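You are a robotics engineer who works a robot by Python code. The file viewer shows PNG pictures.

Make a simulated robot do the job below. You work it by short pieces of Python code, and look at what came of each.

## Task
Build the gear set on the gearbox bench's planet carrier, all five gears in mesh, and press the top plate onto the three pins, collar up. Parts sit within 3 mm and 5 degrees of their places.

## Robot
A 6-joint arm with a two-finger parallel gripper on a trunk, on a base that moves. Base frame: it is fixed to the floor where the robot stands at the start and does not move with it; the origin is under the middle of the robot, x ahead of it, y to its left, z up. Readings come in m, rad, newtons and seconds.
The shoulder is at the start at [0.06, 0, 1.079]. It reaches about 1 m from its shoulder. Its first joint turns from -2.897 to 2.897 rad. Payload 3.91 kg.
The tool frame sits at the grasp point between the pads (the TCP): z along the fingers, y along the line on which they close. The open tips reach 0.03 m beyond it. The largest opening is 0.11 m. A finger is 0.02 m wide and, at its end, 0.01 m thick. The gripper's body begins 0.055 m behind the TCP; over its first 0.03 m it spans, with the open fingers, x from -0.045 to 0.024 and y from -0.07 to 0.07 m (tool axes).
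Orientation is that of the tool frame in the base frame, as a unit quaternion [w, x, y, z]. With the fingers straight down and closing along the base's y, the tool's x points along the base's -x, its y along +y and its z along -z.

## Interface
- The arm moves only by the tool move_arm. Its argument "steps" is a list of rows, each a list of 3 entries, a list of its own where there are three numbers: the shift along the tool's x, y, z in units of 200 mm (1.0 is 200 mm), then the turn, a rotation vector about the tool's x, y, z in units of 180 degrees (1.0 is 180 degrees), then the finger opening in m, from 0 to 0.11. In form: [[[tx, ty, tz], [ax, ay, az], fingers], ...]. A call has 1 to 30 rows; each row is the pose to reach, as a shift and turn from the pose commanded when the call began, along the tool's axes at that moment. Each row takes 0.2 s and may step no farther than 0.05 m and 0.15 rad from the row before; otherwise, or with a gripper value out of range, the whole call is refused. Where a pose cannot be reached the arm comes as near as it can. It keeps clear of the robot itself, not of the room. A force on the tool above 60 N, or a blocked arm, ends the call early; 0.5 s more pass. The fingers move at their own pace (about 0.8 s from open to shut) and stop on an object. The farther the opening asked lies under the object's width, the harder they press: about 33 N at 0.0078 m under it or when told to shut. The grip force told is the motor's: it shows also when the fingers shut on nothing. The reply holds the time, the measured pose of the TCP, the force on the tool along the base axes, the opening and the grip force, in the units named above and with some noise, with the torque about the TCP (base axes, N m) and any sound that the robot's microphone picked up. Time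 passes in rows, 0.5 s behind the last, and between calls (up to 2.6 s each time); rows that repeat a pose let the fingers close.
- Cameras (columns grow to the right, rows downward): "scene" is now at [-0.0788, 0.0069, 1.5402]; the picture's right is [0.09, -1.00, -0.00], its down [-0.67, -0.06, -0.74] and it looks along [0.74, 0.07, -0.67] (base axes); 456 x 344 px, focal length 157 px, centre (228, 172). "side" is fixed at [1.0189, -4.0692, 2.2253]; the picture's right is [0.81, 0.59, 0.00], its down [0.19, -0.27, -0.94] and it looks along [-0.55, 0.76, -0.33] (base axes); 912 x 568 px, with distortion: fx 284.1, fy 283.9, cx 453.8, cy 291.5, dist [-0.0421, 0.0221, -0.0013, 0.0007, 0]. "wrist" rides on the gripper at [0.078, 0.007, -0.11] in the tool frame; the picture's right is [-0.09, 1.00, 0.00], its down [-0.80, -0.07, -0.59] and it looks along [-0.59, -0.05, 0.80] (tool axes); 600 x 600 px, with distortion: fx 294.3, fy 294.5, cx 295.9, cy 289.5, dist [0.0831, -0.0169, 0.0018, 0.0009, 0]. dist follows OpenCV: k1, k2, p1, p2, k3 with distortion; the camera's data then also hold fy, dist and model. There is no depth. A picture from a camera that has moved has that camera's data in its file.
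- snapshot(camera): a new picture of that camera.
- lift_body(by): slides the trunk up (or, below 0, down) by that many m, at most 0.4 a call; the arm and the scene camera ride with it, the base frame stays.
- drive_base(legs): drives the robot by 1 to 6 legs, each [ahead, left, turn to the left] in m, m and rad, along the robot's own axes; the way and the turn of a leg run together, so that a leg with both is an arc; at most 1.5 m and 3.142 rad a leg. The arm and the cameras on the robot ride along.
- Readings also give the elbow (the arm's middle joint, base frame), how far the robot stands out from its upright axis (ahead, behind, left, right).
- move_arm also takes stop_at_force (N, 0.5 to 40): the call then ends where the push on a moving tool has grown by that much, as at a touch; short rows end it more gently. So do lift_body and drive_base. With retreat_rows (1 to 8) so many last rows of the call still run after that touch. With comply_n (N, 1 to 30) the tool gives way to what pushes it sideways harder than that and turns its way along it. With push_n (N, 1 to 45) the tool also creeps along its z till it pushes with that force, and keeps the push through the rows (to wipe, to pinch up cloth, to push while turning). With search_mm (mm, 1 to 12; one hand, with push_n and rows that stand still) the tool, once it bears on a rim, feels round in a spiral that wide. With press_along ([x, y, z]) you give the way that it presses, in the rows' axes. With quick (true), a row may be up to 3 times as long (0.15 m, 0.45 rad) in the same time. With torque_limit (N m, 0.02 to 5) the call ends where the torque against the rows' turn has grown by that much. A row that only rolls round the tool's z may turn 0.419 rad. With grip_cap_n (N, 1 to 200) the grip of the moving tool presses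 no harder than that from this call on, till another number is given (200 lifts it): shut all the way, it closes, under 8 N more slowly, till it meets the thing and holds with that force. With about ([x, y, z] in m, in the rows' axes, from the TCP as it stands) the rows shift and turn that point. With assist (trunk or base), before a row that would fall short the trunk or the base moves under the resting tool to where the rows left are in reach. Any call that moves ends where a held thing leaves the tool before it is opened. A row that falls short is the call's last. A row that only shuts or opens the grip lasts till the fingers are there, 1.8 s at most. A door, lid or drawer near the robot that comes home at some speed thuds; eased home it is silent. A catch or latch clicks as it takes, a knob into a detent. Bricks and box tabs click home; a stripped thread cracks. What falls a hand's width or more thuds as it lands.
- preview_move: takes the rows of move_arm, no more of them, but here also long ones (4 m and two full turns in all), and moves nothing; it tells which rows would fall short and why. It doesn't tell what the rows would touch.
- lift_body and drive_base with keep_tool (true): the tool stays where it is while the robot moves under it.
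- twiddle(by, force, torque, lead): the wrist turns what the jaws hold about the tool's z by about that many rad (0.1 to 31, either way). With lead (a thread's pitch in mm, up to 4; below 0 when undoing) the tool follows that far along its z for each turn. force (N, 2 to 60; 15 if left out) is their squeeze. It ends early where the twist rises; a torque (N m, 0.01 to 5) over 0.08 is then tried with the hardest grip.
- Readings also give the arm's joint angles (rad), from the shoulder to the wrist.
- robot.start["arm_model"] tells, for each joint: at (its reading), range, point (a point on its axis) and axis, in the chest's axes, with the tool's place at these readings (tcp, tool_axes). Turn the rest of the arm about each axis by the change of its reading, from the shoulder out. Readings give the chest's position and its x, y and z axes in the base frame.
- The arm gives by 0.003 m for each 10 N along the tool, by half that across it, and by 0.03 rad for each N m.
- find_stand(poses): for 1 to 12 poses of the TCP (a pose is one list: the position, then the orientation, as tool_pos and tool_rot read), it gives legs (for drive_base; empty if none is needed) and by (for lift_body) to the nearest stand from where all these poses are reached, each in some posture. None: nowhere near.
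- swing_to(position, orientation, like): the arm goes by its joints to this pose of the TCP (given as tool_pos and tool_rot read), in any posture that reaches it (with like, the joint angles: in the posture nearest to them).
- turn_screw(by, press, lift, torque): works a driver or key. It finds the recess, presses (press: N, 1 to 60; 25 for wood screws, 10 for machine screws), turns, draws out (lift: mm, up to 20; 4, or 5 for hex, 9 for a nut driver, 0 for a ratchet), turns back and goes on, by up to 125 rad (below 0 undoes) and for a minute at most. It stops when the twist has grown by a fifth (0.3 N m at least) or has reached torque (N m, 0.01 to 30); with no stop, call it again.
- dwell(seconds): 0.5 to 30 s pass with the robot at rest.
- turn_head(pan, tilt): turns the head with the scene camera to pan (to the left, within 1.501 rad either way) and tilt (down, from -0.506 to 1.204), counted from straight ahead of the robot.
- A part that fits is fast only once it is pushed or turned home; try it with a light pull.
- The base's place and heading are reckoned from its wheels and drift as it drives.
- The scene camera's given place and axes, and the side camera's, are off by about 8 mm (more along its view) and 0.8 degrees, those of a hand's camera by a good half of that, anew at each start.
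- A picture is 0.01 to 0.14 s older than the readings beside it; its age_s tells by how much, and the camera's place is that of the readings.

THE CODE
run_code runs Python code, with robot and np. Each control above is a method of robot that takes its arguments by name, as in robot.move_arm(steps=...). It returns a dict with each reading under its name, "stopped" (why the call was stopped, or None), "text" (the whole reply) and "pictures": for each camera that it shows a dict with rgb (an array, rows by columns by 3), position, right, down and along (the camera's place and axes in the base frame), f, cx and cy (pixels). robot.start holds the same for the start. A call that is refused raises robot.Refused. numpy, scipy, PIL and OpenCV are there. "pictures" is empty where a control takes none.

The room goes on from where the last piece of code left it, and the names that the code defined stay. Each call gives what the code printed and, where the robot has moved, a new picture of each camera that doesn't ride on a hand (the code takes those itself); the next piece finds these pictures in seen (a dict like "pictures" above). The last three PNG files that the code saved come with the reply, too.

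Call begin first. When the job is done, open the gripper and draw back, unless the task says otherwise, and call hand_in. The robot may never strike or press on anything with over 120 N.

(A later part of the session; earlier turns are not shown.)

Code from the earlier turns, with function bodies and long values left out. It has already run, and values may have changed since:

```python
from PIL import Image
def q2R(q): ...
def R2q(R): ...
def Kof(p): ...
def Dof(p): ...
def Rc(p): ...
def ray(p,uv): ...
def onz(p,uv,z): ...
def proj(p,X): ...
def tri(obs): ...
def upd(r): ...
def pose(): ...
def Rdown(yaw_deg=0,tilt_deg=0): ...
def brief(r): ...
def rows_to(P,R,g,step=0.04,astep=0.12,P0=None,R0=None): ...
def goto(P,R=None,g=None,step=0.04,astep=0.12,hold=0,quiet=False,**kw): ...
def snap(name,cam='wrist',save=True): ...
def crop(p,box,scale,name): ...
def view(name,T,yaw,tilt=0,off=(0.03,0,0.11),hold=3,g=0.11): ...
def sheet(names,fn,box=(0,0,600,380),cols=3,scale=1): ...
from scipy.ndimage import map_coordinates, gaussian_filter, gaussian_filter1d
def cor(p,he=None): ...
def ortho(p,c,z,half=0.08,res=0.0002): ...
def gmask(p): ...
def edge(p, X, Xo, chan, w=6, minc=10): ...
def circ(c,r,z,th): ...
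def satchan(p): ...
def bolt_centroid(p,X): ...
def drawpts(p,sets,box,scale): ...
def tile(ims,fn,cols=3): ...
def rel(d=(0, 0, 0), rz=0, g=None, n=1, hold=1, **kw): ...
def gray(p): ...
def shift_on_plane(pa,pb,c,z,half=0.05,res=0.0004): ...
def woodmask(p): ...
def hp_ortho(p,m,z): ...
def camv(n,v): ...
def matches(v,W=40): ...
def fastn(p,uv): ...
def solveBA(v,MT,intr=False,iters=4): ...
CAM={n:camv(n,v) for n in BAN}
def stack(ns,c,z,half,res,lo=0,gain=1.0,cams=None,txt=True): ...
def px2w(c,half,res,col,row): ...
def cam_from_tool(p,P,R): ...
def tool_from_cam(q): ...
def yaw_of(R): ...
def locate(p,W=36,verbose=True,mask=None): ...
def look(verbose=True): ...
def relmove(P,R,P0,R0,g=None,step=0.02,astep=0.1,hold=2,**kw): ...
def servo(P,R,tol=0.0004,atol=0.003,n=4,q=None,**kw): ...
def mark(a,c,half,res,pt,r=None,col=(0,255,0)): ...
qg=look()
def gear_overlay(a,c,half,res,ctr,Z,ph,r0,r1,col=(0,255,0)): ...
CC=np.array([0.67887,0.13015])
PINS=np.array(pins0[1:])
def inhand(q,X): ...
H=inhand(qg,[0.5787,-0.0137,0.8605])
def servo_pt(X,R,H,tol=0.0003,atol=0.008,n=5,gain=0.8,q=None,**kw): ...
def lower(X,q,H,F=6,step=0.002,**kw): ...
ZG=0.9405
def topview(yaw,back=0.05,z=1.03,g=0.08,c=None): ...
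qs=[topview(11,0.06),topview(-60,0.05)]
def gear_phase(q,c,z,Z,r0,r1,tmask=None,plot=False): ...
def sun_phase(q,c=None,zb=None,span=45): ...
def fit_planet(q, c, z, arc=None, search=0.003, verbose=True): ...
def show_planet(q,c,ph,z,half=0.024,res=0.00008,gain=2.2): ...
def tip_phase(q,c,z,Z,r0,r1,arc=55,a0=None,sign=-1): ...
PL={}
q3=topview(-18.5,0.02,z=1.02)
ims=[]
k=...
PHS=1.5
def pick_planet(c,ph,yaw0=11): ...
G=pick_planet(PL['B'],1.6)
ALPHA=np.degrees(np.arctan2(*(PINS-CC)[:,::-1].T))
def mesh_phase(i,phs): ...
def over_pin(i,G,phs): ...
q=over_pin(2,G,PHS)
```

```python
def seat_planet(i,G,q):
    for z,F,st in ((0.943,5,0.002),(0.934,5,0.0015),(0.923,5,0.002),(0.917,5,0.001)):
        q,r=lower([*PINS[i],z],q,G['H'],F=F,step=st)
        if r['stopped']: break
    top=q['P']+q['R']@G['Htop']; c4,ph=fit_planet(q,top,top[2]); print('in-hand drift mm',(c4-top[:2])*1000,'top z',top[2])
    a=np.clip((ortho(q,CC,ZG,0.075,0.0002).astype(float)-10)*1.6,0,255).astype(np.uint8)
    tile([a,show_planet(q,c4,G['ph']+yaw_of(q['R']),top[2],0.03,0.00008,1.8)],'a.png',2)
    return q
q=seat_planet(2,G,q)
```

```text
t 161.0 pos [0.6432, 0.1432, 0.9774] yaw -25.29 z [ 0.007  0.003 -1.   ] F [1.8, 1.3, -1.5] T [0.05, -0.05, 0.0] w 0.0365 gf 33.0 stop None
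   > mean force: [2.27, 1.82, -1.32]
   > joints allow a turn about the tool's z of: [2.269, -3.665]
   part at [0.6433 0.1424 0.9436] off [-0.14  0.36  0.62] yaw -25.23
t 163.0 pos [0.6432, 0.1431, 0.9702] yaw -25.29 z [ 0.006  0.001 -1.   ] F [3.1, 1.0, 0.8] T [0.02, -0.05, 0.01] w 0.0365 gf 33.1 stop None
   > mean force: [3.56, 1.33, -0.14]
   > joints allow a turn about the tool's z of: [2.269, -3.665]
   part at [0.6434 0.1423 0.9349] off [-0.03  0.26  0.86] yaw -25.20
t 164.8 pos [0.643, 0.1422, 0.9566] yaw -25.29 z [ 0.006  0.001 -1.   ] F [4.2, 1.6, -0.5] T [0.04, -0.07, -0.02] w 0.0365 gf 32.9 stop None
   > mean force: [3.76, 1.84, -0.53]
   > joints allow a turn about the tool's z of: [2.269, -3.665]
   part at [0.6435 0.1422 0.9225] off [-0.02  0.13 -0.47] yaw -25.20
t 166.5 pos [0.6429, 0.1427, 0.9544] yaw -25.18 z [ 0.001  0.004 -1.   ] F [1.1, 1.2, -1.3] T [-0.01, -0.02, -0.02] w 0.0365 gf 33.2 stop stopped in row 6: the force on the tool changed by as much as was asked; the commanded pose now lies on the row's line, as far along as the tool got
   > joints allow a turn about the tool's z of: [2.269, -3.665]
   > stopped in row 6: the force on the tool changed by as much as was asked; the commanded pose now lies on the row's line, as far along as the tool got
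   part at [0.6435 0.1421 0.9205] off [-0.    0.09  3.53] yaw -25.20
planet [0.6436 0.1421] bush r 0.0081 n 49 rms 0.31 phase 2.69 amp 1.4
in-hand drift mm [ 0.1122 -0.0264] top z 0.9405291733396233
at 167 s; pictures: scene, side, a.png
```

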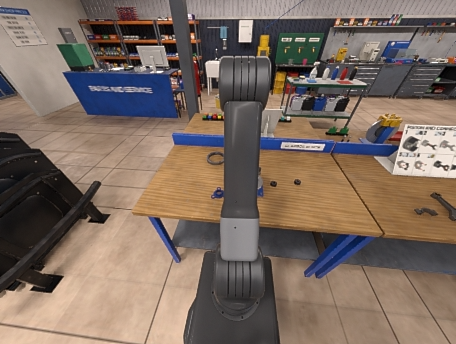

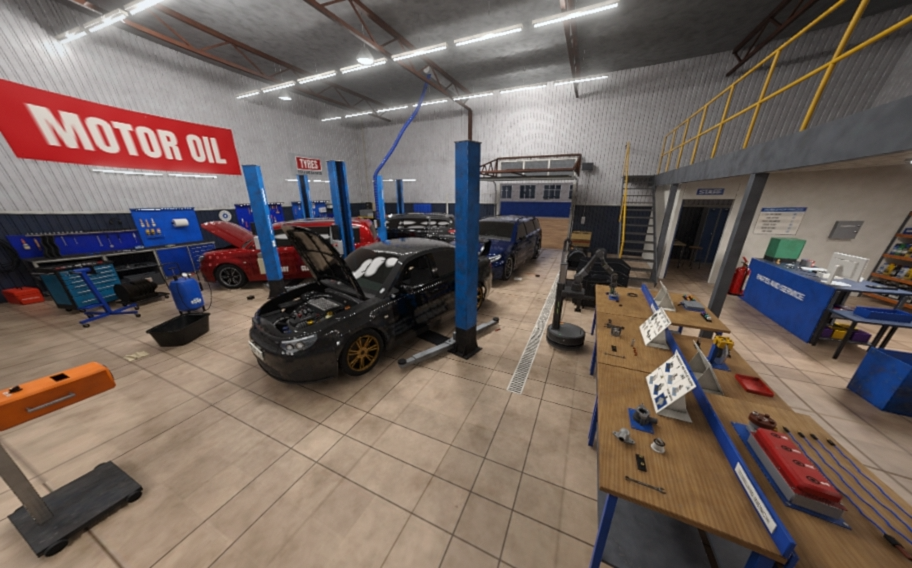

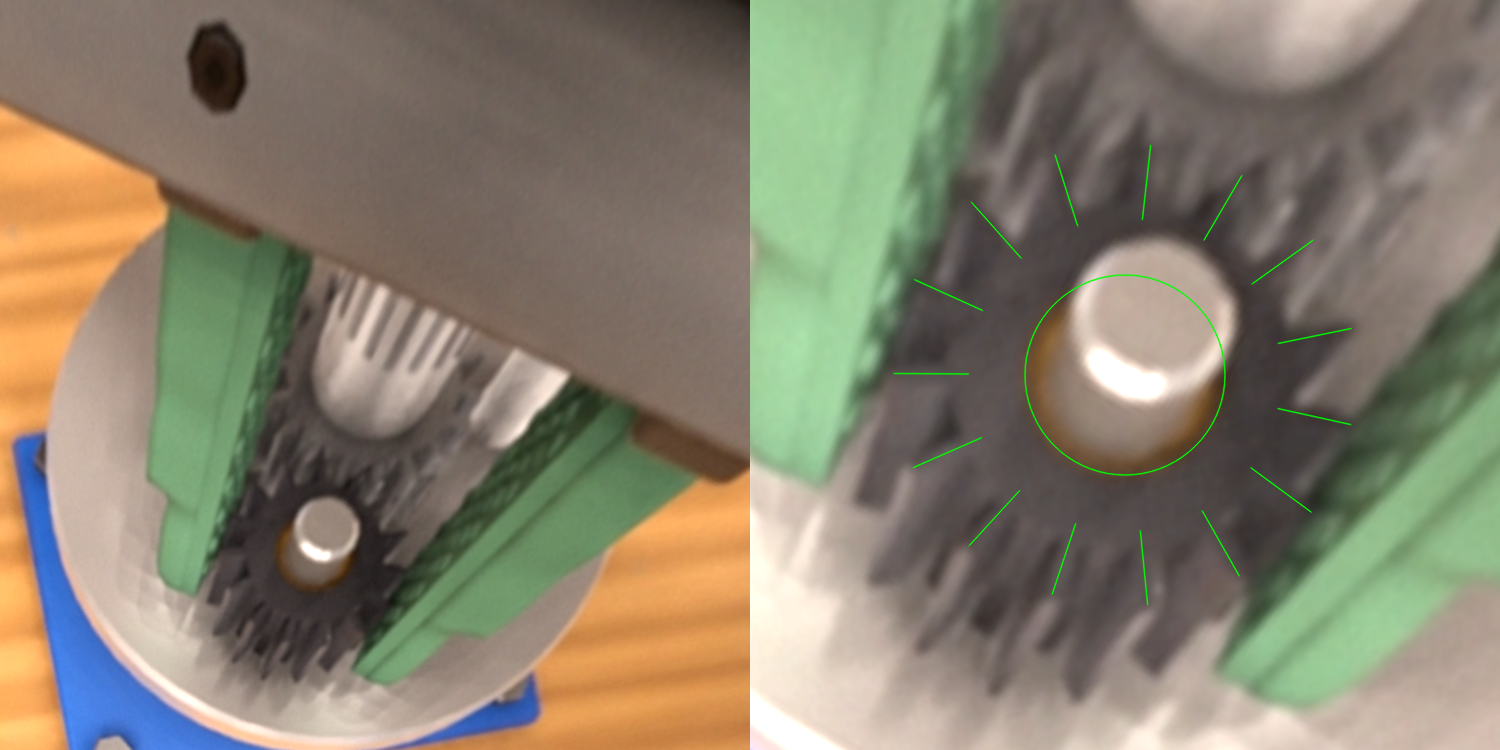

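```python
def release_up(g,dz=0.075):
    r=rel(g=g,hold=3); brief(r)
    r=rel((0,0,-0.025),n=5,hold=0); brief(r)
    r=rel((0,0,-(dz-0.025)),n=2,hold=0); brief(r)
def overview(q,phs,pl={},ring=None,half=0.07,res=0.00014,gain=1.7):
    a=np.clip((ortho(q,CC,ZG,half,res).astype(float)-15)*gain,0,255).astype(np.uint8)
    if phs is not None: gear_overlay(a,CC,half,res,CC,18,phs,0.015,0.0215)
    for i,ph in pl.items(): gear_overlay(a,CC,half,res,PINS[i],15,ph,0.0125,0.0185,(255,255,0))
    return a
release_up(0.045)
q=topview(11,0.05)
print(tip_phase(q,PINS[2],ZG-0.0005,15,0.0165,0.018,a0=np.radians(ALPHA[2]),arc=80))
tile([overview(q,PHS,{2:mesh_phase(2,PHS)})],'a.png',1)
```

```text
t 167.9 pos [0.6422, 0.1416, 0.9548] yaw -25.18 z [ 0.001  0.004 -1.   ] F [-0.4, 0.3, 0.4] T [-0.01, -0.01, -0.01] w 0.0446 gf 0.1 stop None
   > mean force: [0.46, 0.53, -0.33]
   > joints allow a turn about the tool's z of: [2.269, -3.665]
t 169.5 pos [0.6423, 0.1422, 0.979] yaw -25.18 z [ 0.001  0.004 -1.   ] F [-0.4, -0.5, 0.5] T [0.01, -0.01, -0.03] w 0.0446 gf 0.1 stop None
   > joints allow a turn about the tool's z of: [2.269, -3.665]
t 170.3 pos [0.6406, 0.1421, 1.0296] yaw -25.18 z [ 0.001  0.004 -1.   ] F [0.1, 0.0, -0.2] T [-0.02, 0.0, -0.01] w 0.0446 gf 0.1 stop None
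   > joints allow a turn about the tool's z of: [2.269, -3.665]
loc n 80 P [0.7296 0.1387 1.0302] yaw 10.80 z [ 0.0006 -0.0037] d [0.38 0.46 0.62] sd [0.13 0.29 0.16]
(18.57, 0.12)
at 172 s; pictures: scene, side, a.png
```

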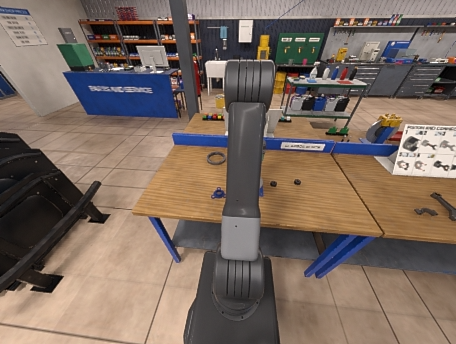

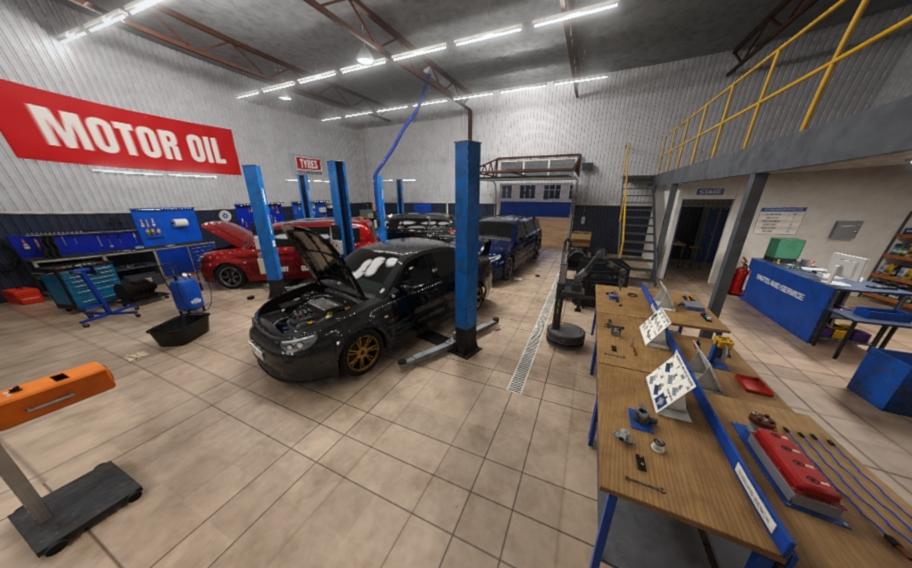

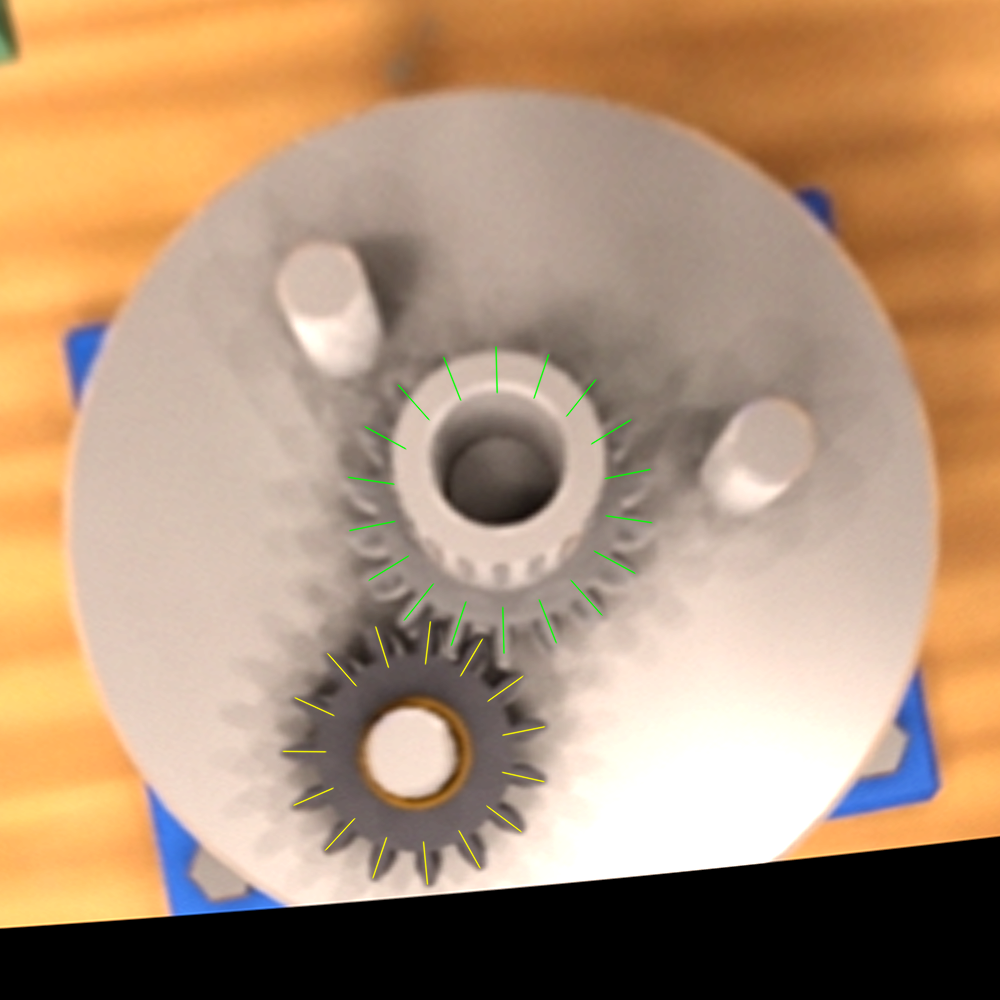

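```python
PHS=1.2
G=pick_planet(PL['A'],9.8); print(G)
```

```text
loc n 111 P [ 0.7385 -0.0003  0.9348] yaw 15.60 z [ 0.0004 -0.0043] d [-0.14  0.32 -0.2 ] sd [0.07 0.28 0.13]
planet [0.7388 0.0001] bush r 0.0079 n 60 rms 0.06 phase 8.30 amp 2.8
tip phase (9.14, 0.059) yaw 15.799999999999997
  part err mm [ 0.37  0.42 -4.84] deg [0.25 0.03 0.2 ]
  part err mm [-0.28 -0.78 -1.07] deg [0.21 0.02 0.16]
  part err mm [-0.3   0.49  0.13] deg [0.17 0.03 0.15]
t 178.0 pos [0.7386, -0.0004, 0.8943] yaw 15.63 z [ 0.    -0.002 -1.   ] F [0.0, -0.3, -0.3] T [0.01, 0.0, 0.02] w 0.0557 gf 0.1 stop None
   > mean force: [0.01, 0.09, -0.7]
   > joints allow a turn about the tool's z of: [3.316, -2.618]
loc n 69 P [0.7391 0.0001 0.8948] yaw 15.63 z [-0.0001 -0.0034] d [ 0.64  0.46 -0.09] sd [0.09 0.34 0.18]
t 180.2 pos [0.7388, -0.0003, 0.8947] yaw 15.74 z [ 0.004  0.001 -1.   ] F [-0.2, 0.0, -0.2] T [-0.02, -0.02, -0.01] w 0.037 gf 32.6 stop None
   > mean force: [-0.06, 0.13, 0.13]
   > joints allow a turn about the tool's z of: [3.316, -2.618]
loc n 77 P [0.7395 0.     0.895 ] yaw 15.65 z [0.0042 0.0002] d [ 0.14 -0.03  0.55] sd [0.08 0.33 0.15]
planet [0.7397 0.    ] bush r 0.0078 n 60 rms 0.07 phase 8.22 amp 2.8
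gripped (10.08, 0.075)
t 181.5 pos [0.7375, -0.0, 0.9349] yaw 15.74 z [ 0.004  0.001 -1.   ] F [0.1, 0.1, -0.9] T [-0.03, 0.01, -0.03] w 0.037 gf 32.8 stop None
   > mean force: [-0.16, 0.02, -1.04]
   > joints allow a turn about the tool's z of: [3.316, -2.618]
loc n 121 P [0.7386 0.0001 0.9354] yaw 15.65 z [0.0045 0.0005] d [1.02 0.35 0.05] sd [0.07 0.24 0.12]
planet [0.7389 0.0001] bush r 0.0077 n 60 rms 0.06 phase 8.09 amp 2.1
lifted (9.61, 0.178) moved [0.1193 0.0897]
{'Htop': array([-0.0003, -0.    ,  0.0145]), 'H': array([-0.0002,  0.    ,  0.0345]), 'ph': np.float64(-6.037351662728353), 'ax': array([0.0041, 0.0009, 1.    ])}
at 182 s; pictures: scene, side, a.png
```

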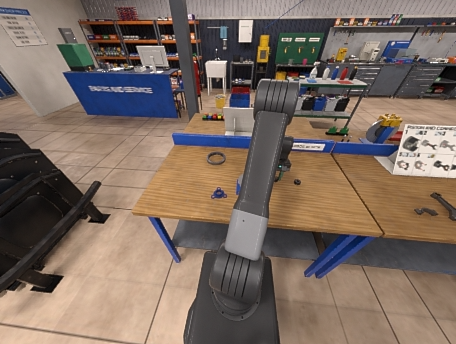

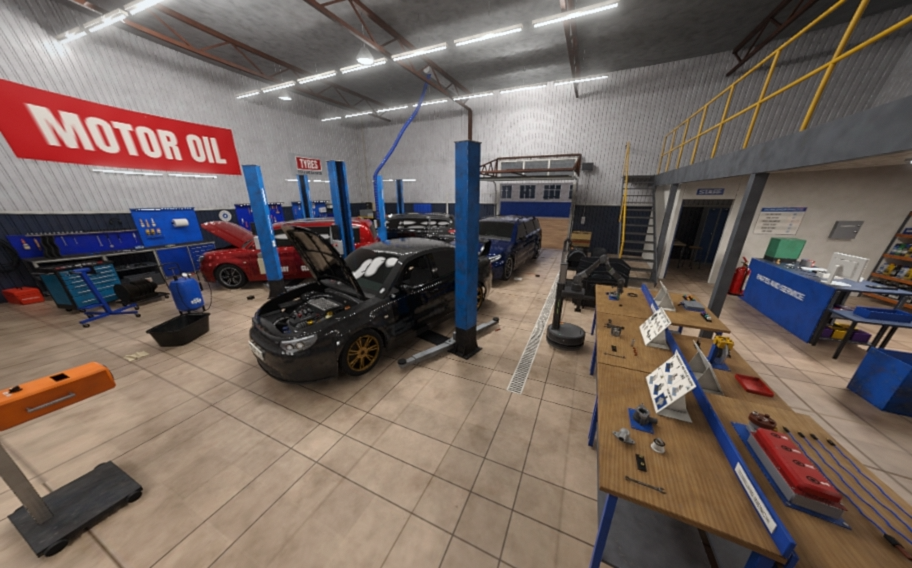

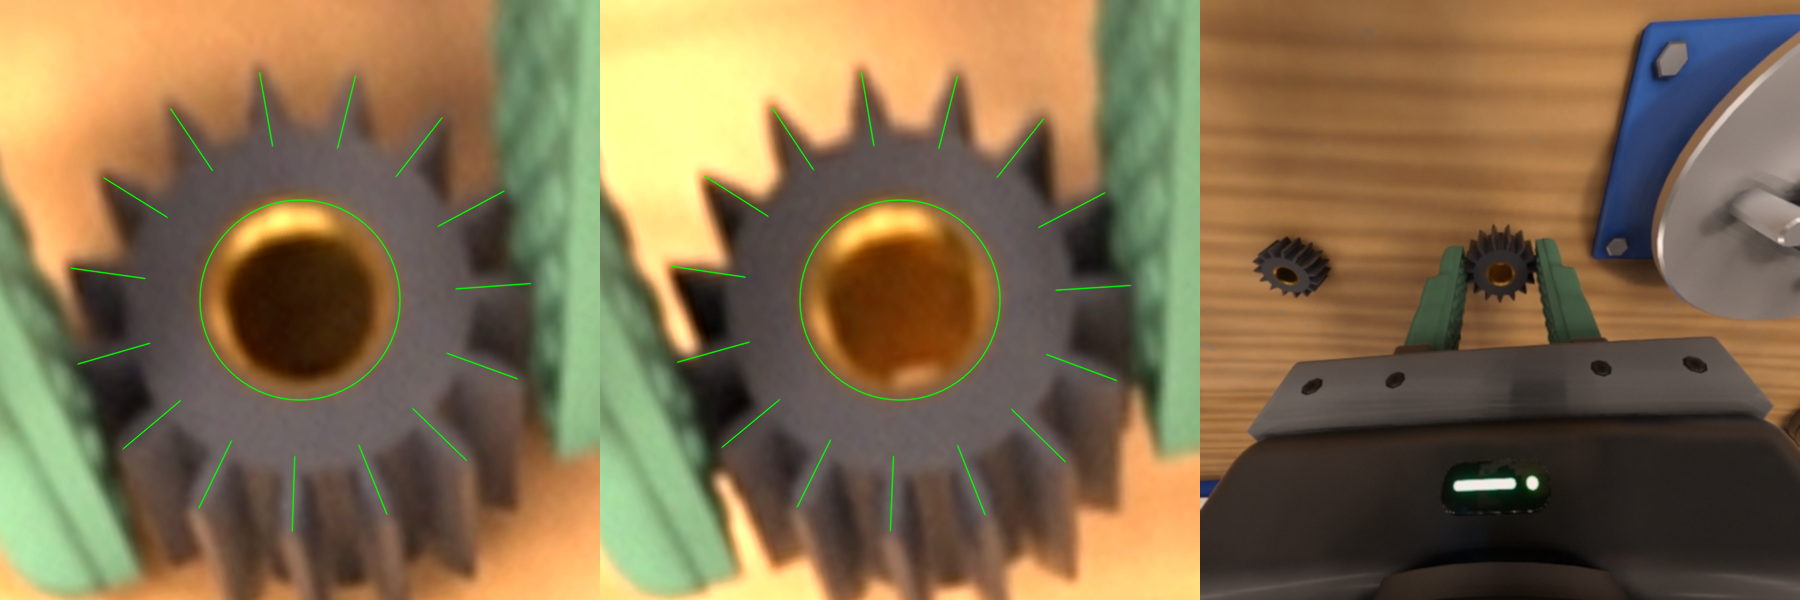

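```python
q=over_pin(1,G,PHS)
Image.open('a.png').resize((1800,600)).save('a.png')
```

```text
pin 1 planet phase 16.889564049070827 yaw 94.92691571179918 radial 101.05889274957764
  part err mm [  0.9   -1.93 -40.01] deg [-0.27  0.02  0.12]
  part err mm [0.27 0.64 0.35] deg [-0.16 -0.1   0.13]
  part err mm [ 0.27  0.64 -5.65] deg [-0.16 -0.1   0.13]
  part err mm [-0.56 -0.27 -0.93] deg [-0.17 -0.06  0.09]
  part err mm [0.47 0.55 0.06] deg [-0.16 -0.08  0.14]
  part err mm [-0.32 -0.61  0.05] deg [-0.14 -0.08  0.12]
  part err mm [0.47 0.23 0.12] deg [-0.19 -0.05  0.13]
  part err mm [0.33 0.2  0.23] deg [-0.18 -0.06  0.12]
planet [0.6855 0.0937] bush r 0.0079 n 60 rms 0.08 phase 15.49 amp 3.9
in-hand drift mm [-0.1118 -0.1177]
at 190 s; pictures: scene, side, a.png
```

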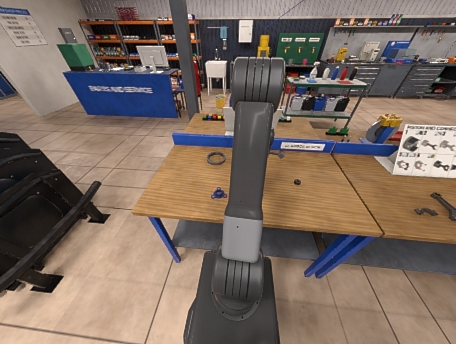

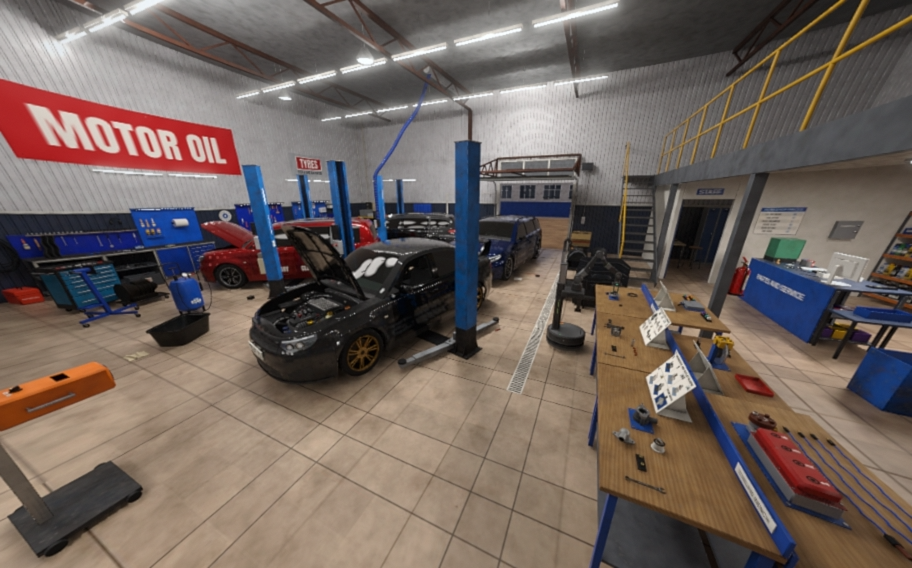

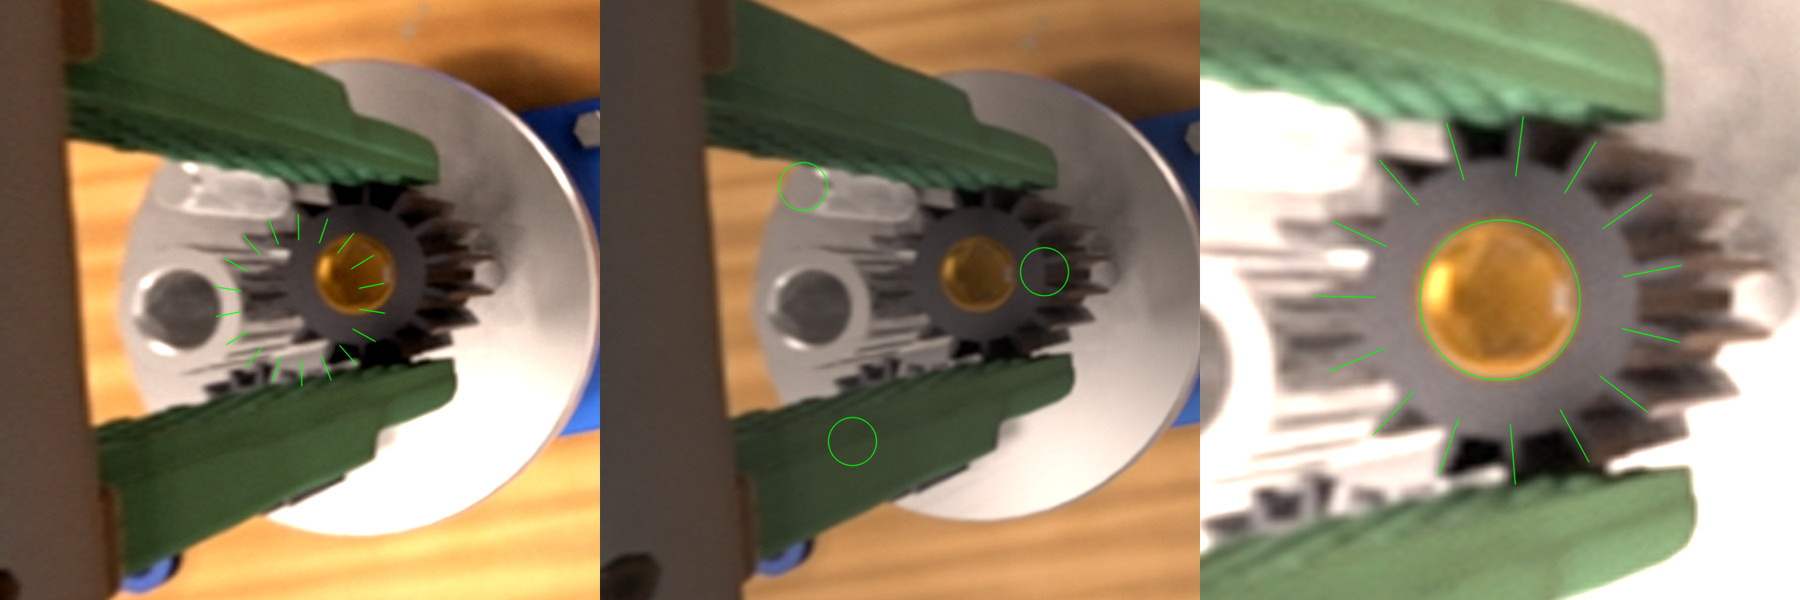

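```python
q=seat_planet(1,G,q)
```

```text
t 191.9 pos [0.6868, 0.0935, 0.9807] yaw 94.78 z [-0.003  0.003 -1.   ] F [-1.3, -0.3, -0.1] T [0.02, 0.03, -0.02] w 0.037 gf 32.8 stop stopped in row 7: the force on the tool changed by as much as was asked; the commanded pose now lies on the row's line, as far along as the tool got
   > joints allow a turn about the tool's z of: [4.538, -1.396]
   > stopped in row 7: the force on the tool changed by as much as was asked; the commanded pose now lies on the row's line, as far along as the tool got
   part at [0.6857 0.0937 0.9466] off [-0.24 -0.32  3.61] yaw 94.81
planet [0.6856 0.0936] bush r 0.0079 n 60 rms 0.07 phase 15.60 amp 3.9
in-hand drift mm [-0.1203 -0.1274] top z 0.9666144940605986
at 192 s; pictures: scene, side, a.png
```

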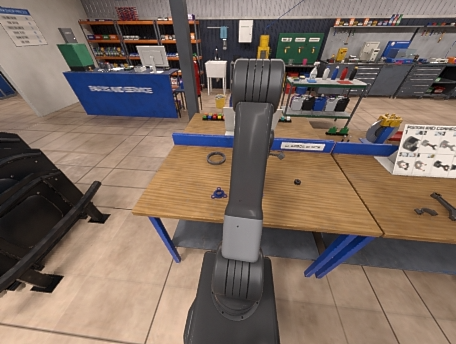

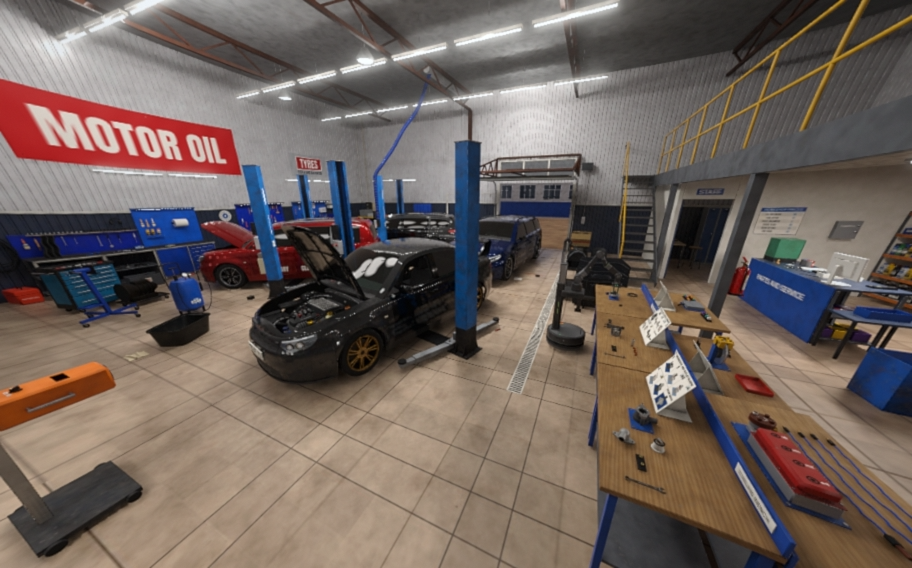

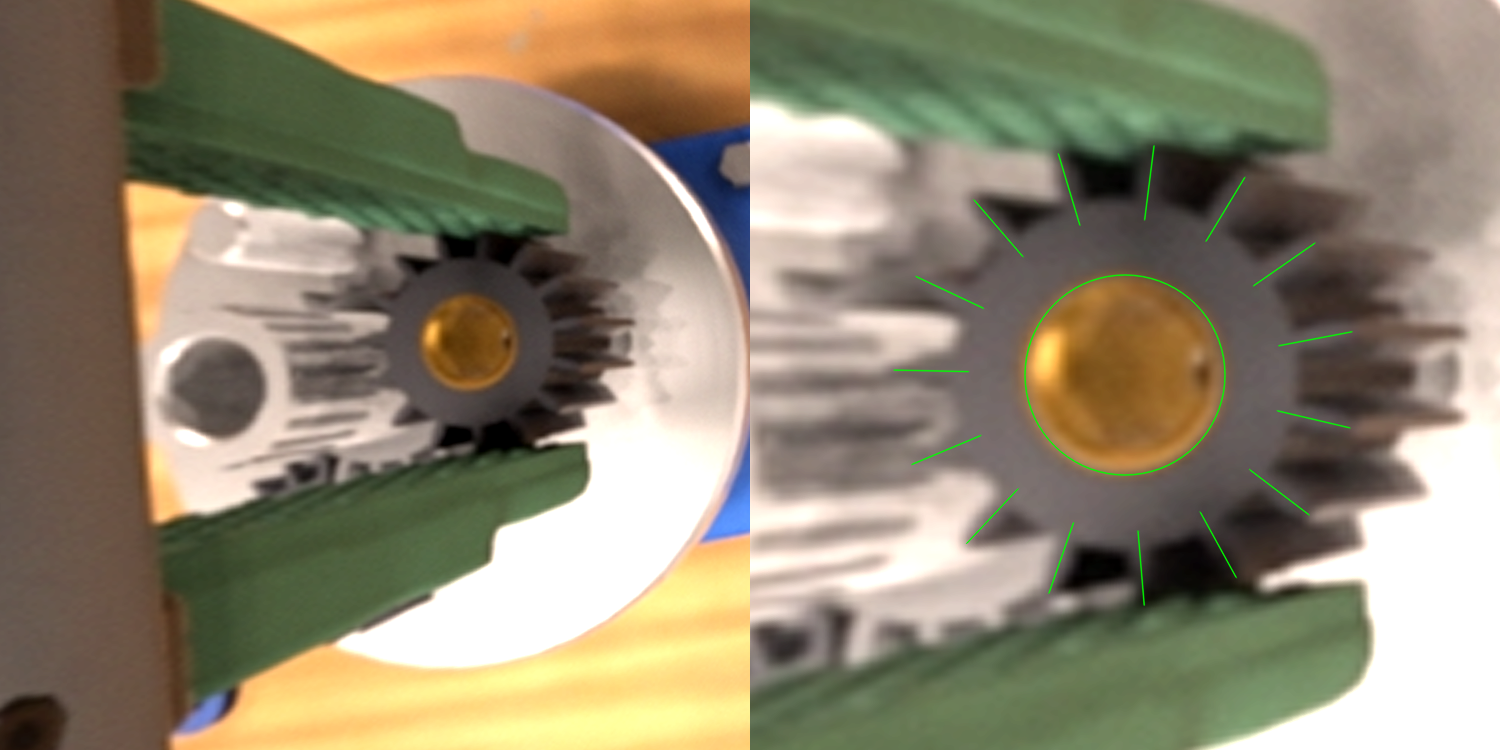

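```python
r=upd(robot.dwell(seconds=1.5)); brief(r)
cur=q['P']+q['R']@G['H']
q,r=lower([cur[0]-0.0002,cur[1],0.9425],q,G['H'],F=9,step=0.001)
```

```text
t 193.4 pos [0.6868, 0.0934, 0.9808] yaw 94.78 z [-0.002  0.004 -1.   ] F [-0.1, 0.7, -0.8] T [0.02, 0.01, -0.02] w 0.037 gf 33.5 stop None
   > mean force: [-0.57, 0.39, -0.73]
t 195.0 pos [0.6862, 0.0926, 0.9766] yaw 94.78 z [-0.002  0.004 -1.   ] F [-0.5, -0.5, -1.3] T [0.0, -0.01, 0.03] w 0.037 gf 32.7 stop None
   > mean force: [0.28, 0.18, -1.3]
   > joints allow a turn about the tool's z of: [4.538, -1.396]
   part at [0.6855 0.0937 0.9424] off [-0.02 -0.05 -0.11] yaw 94.81
at 195 s; pictures: scene, side
```

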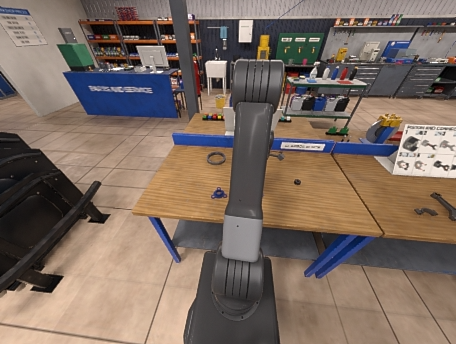

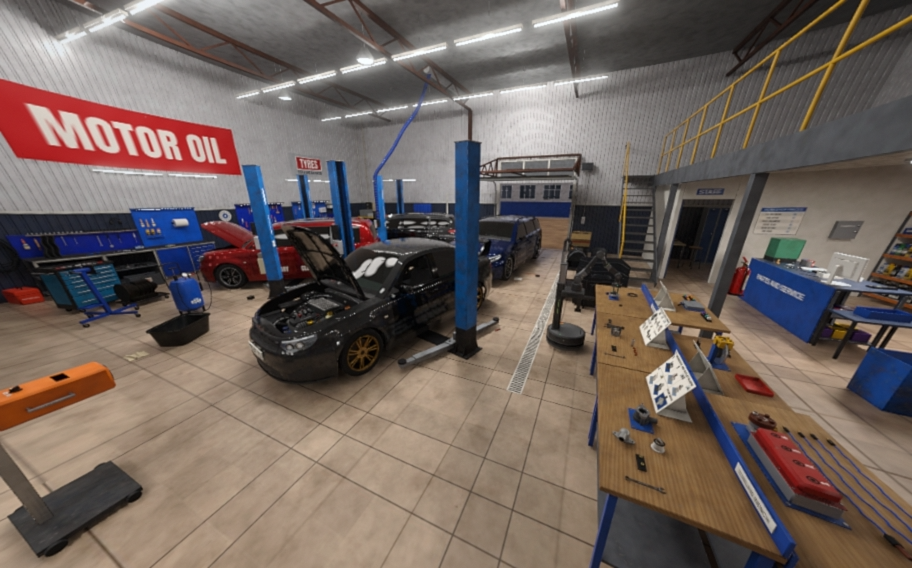

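```python
def straight_down(G,q,zs):
    for z,F,st in zs:
        cur=q['P']+q['R']@G['H']
        q,r=lower([cur[0],cur[1],z],q,G['H'],F=F,step=st)
        if r['stopped']: break
    return q,r
def show_seat(G,q):
    top=q['P']+q['R']@G['Htop']
    a=np.clip((ortho(q,CC,ZG,0.075,0.0002).astype(float)-10)*1.4,0,255).astype(np.uint8)
    tile([a,show_planet(q,top[:2],G['ph']+yaw_of(q['R']),top[2],0.03,0.00008,1.6)],'a.png',2)
q,r=straight_down(G,q,((0.934,6,0.0015),(0.923,6,0.002),(0.917,5,0.001))); show_seat(G,q)
```

```text
t 196.8 pos [0.6853, 0.0923, 0.9678] yaw 94.78 z [-0.002  0.004 -1.   ] F [-0.7, 1.4, -1.0] T [0.03, -0.01, -0.03] w 0.037 gf 32.7 stop None
   > mean force: [-0.08, 0.7, -1.32]
   > joints allow a turn about the tool's z of: [4.538, -1.396]
   part at [0.6854 0.0934 0.9339] off [-0.11 -0.23 -0.13] yaw 94.81
t 198.6 pos [0.6848, 0.0924, 0.9575] yaw 94.78 z [-0.002  0.004 -1.   ] F [0.6, 1.8, -0.7] T [0.0, 0.01, 0.02] w 0.037 gf 33.3 stop None
   > mean force: [-0.32, 0.74, -1.09]
   > joints allow a turn about the tool's z of: [4.538, -1.396]
   part at [0.6853 0.0934 0.9231] off [-0.03 -0.08  0.05] yaw 94.81
t 200.5 pos [0.6864, 0.0928, 0.9558] yaw 94.78 z [-0.002  0.004 -1.   ] F [-0.7, 0.1, -0.7] T [0.0, 0.0, -0.02] w 0.037 gf 32.6 stop stopped in row 7: the force on the tool changed by as much as was asked; the commanded pose now lies on the row's line, as far along as the tool got
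   > joints allow a turn about the tool's z of: [4.538, -1.396]
   > stopped in row 7: the force on the tool changed by as much as was asked; the commanded pose now lies on the row's line, as far along as the tool got
   part at [0.6855 0.0936 0.9206] off [0.17 0.29 3.56] yaw 94.80
at 200 s; pictures: scene, side, a.png
```

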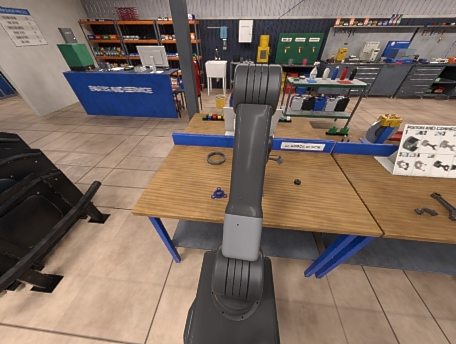

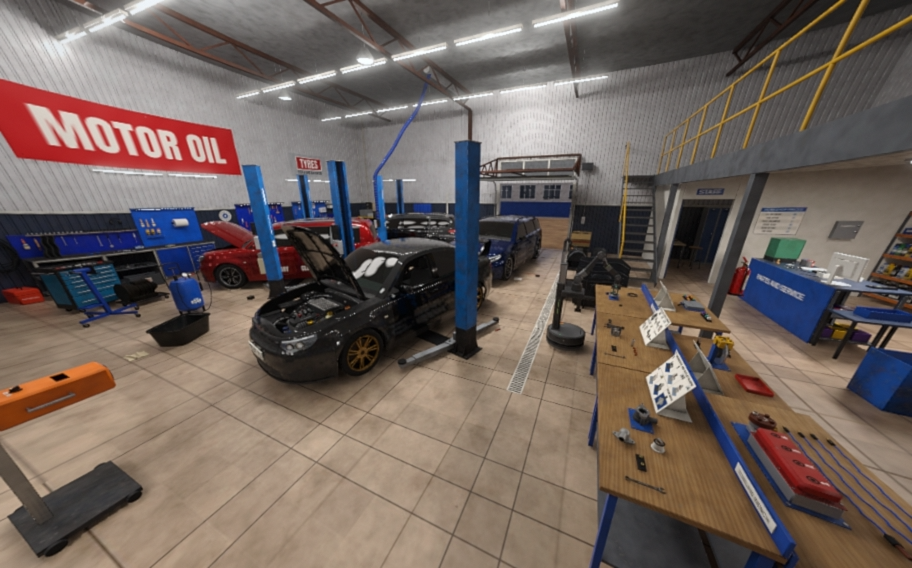

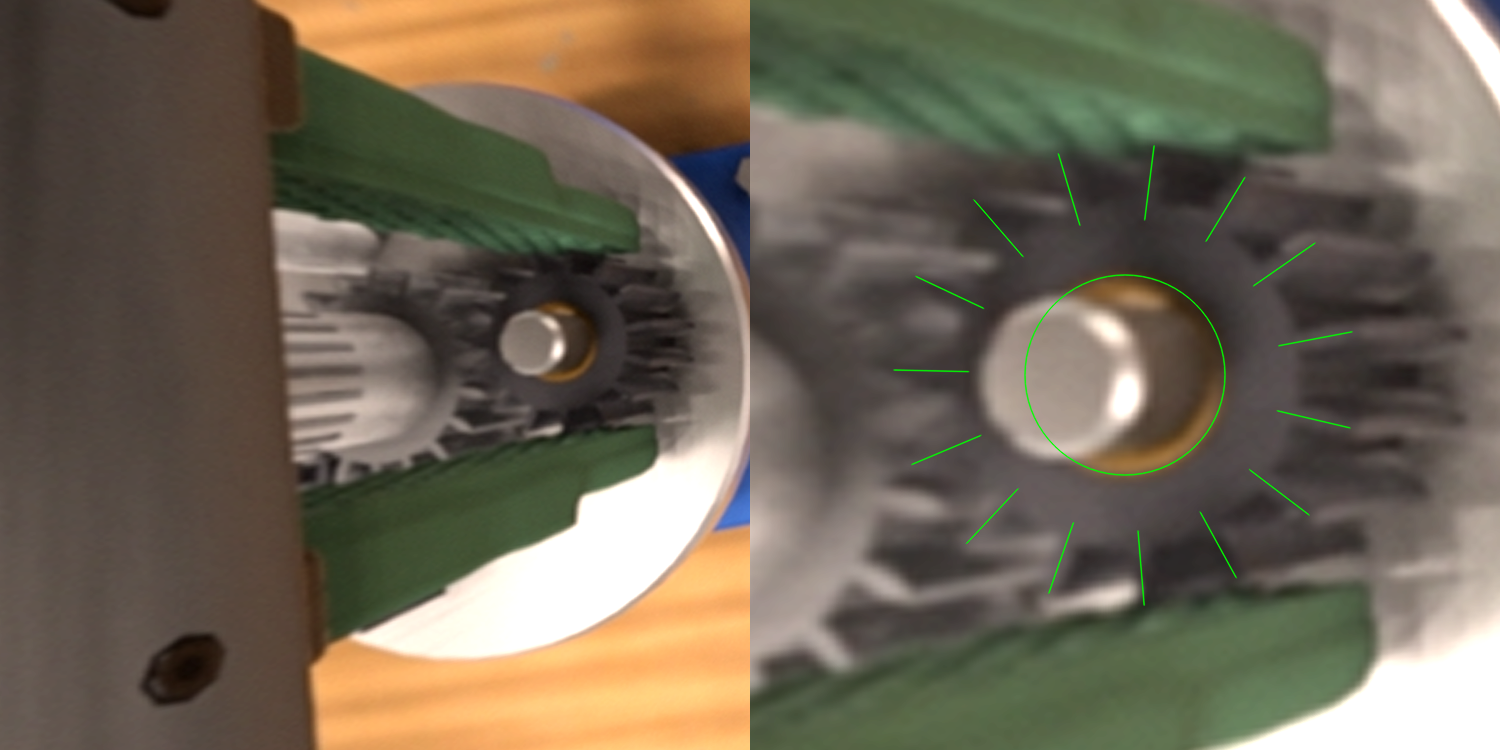

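```python
PINS[1]=[0.6855,0.0936]; PINS[2]=[0.6436,0.1421]
release_up(0.045)
q=topview(40,0.035)
for i in (1,2): print(i,tip_phase(q,PINS[i],ZG-0.0005,15,0.0165,0.018,a0=np.radians(ALPHA[i]),arc=80),mesh_phase(i,PHS))
tile([overview(q,PHS,{i:mesh_phase(i,PHS) for i in (1,2)})],'b.png',1)
G=pick_planet(PL['C'],6.0,yaw0=-10); print(G)
```

```text
t 201.8 pos [0.6862, 0.093, 0.9555] yaw 94.78 z [-0.003  0.003 -1.   ] F [1.3, 0.4, 0.8] T [-0.01, 0.02, -0.02] w 0.0446 gf 0.1 stop None
   > mean force: [-0.16, 0.15, -0.51]
   > joints allow a turn about the tool's z of: [4.538, -1.396]
t 203.2 pos [0.6853, 0.0924, 0.9797] yaw 94.78 z [-0.003  0.003 -1.   ] F [0.1, 0.1, -0.1] T [0.0, 0.05, -0.02] w 0.0446 gf 0.0 stop None
   > joints allow a turn about the tool's z of: [4.538, -1.396]
t 204.1 pos [0.6862, 0.0923, 1.0309] yaw 94.78 z [-0.003  0.003 -1.   ] F [-0.9, 0.3, 0.4] T [0.0, 0.01, -0.01] w 0.0446 gf 0.1 stop None
   > joints allow a turn about the tool's z of: [4.538, -1.396]
loc n 47 P [0.7054 0.153  1.0287] yaw 39.88 z [0.0003 0.0002] d [-0.21  0.45  0.48] sd [0.13 0.3  0.18]
1 (15.52, 0.076) 16.889564049070827
2 (21.81, 0.11) 17.737743125849477
loc n 240 P [ 0.7931 -0.1336  0.9351] yaw -11.95 z [ 0.0066 -0.0048] d [-0.21 -0.33  0.23] sd [0.05 0.22 0.08]
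planet [ 0.7923 -0.1338] bush r 0.0079 n 60 rms 0.05 phase 6.29 amp 3.1
tip phase (5.93, 0.104) yaw -12.0
  part err mm [-0.8  -0.11 -5.14] deg [ 0.28  0.38 -0.05]
  part err mm [-0.77 -0.    0.28] deg [ 0.21  0.32 -0.05]
  part err mm [-0.56  0.16 -0.79] deg [ 0.21  0.3  -0.05]
t 213.5 pos [0.7914, -0.133, 0.8946] yaw -11.93 z [ 0.004 -0.    -1.   ] F [-0.6, -0.3, -0.2] T [-0.01, 0.0, 0.0] w 0.0557 gf 0.1 stop None
   > mean force: [0.28, -0.13, 0.19]
   > joints allow a turn about the tool's z of: [2.967, -2.967]
loc n 161 P [ 0.7913 -0.1334  0.8948] yaw -11.93 z [ 0.003  -0.0018] d [ 0.35 -0.14  0.33] sd [0.05 0.26 0.09]
t 215.7 pos [0.7926, -0.1332, 0.895] yaw -11.93 z [ 0.002  0.002 -1.   ] F [0.7, 0.7, 0.6] T [0.03, -0.05, -0.02] w 0.0369 gf 33.1 stop None
   > mean force: [0.18, -0.02, 0.22]
   > joints allow a turn about the tool's z of: [2.967, -2.967]
loc n 175 P [ 0.7919 -0.1334  0.895 ] yaw -11.93 z [0.0016 0.0002] d [ 0.06 -0.29  0.04] sd [0.05 0.25 0.09]
planet [ 0.792  -0.1334] bush r 0.0079 n 60 rms 0.04 phase 6.66 amp 3.1
gripped (7.05, 0.037)
t 217.0 pos [0.7908, -0.1331, 0.9354] yaw -11.93 z [ 0.  0. -1.] F [1.0, -0.5, -1.6] T [-0.02, 0.03, -0.01] w 0.0369 gf 33.2 stop None
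   > mean force: [-0.09, 0.09, -1.12]
   > joints allow a turn about the tool's z of: [2.967, -2.967]
loc n 247 P [ 0.7915 -0.1328  0.9354] yaw -11.95 z [-0.0001 -0.0007] d [1.16 0.45 0.1 ] sd [0.05 0.22 0.08]
planet [ 0.7917 -0.1329] bush r 0.0077 n 60 rms 0.06 phase 6.84 amp 2.1
lifted (6.0, 0.125) moved [ 0.0888 -0.0163]
{'Htop': array([-0.0002,  0.    ,  0.0145]), 'H': array([-0.0002,  0.    ,  0.0345]), 'ph': np.float64(17.94780867941477), 'ax': array([ 0.0015, -0.0005,  1.    ])}
at 217 s; pictures: scene, side, b.png, a.png
```

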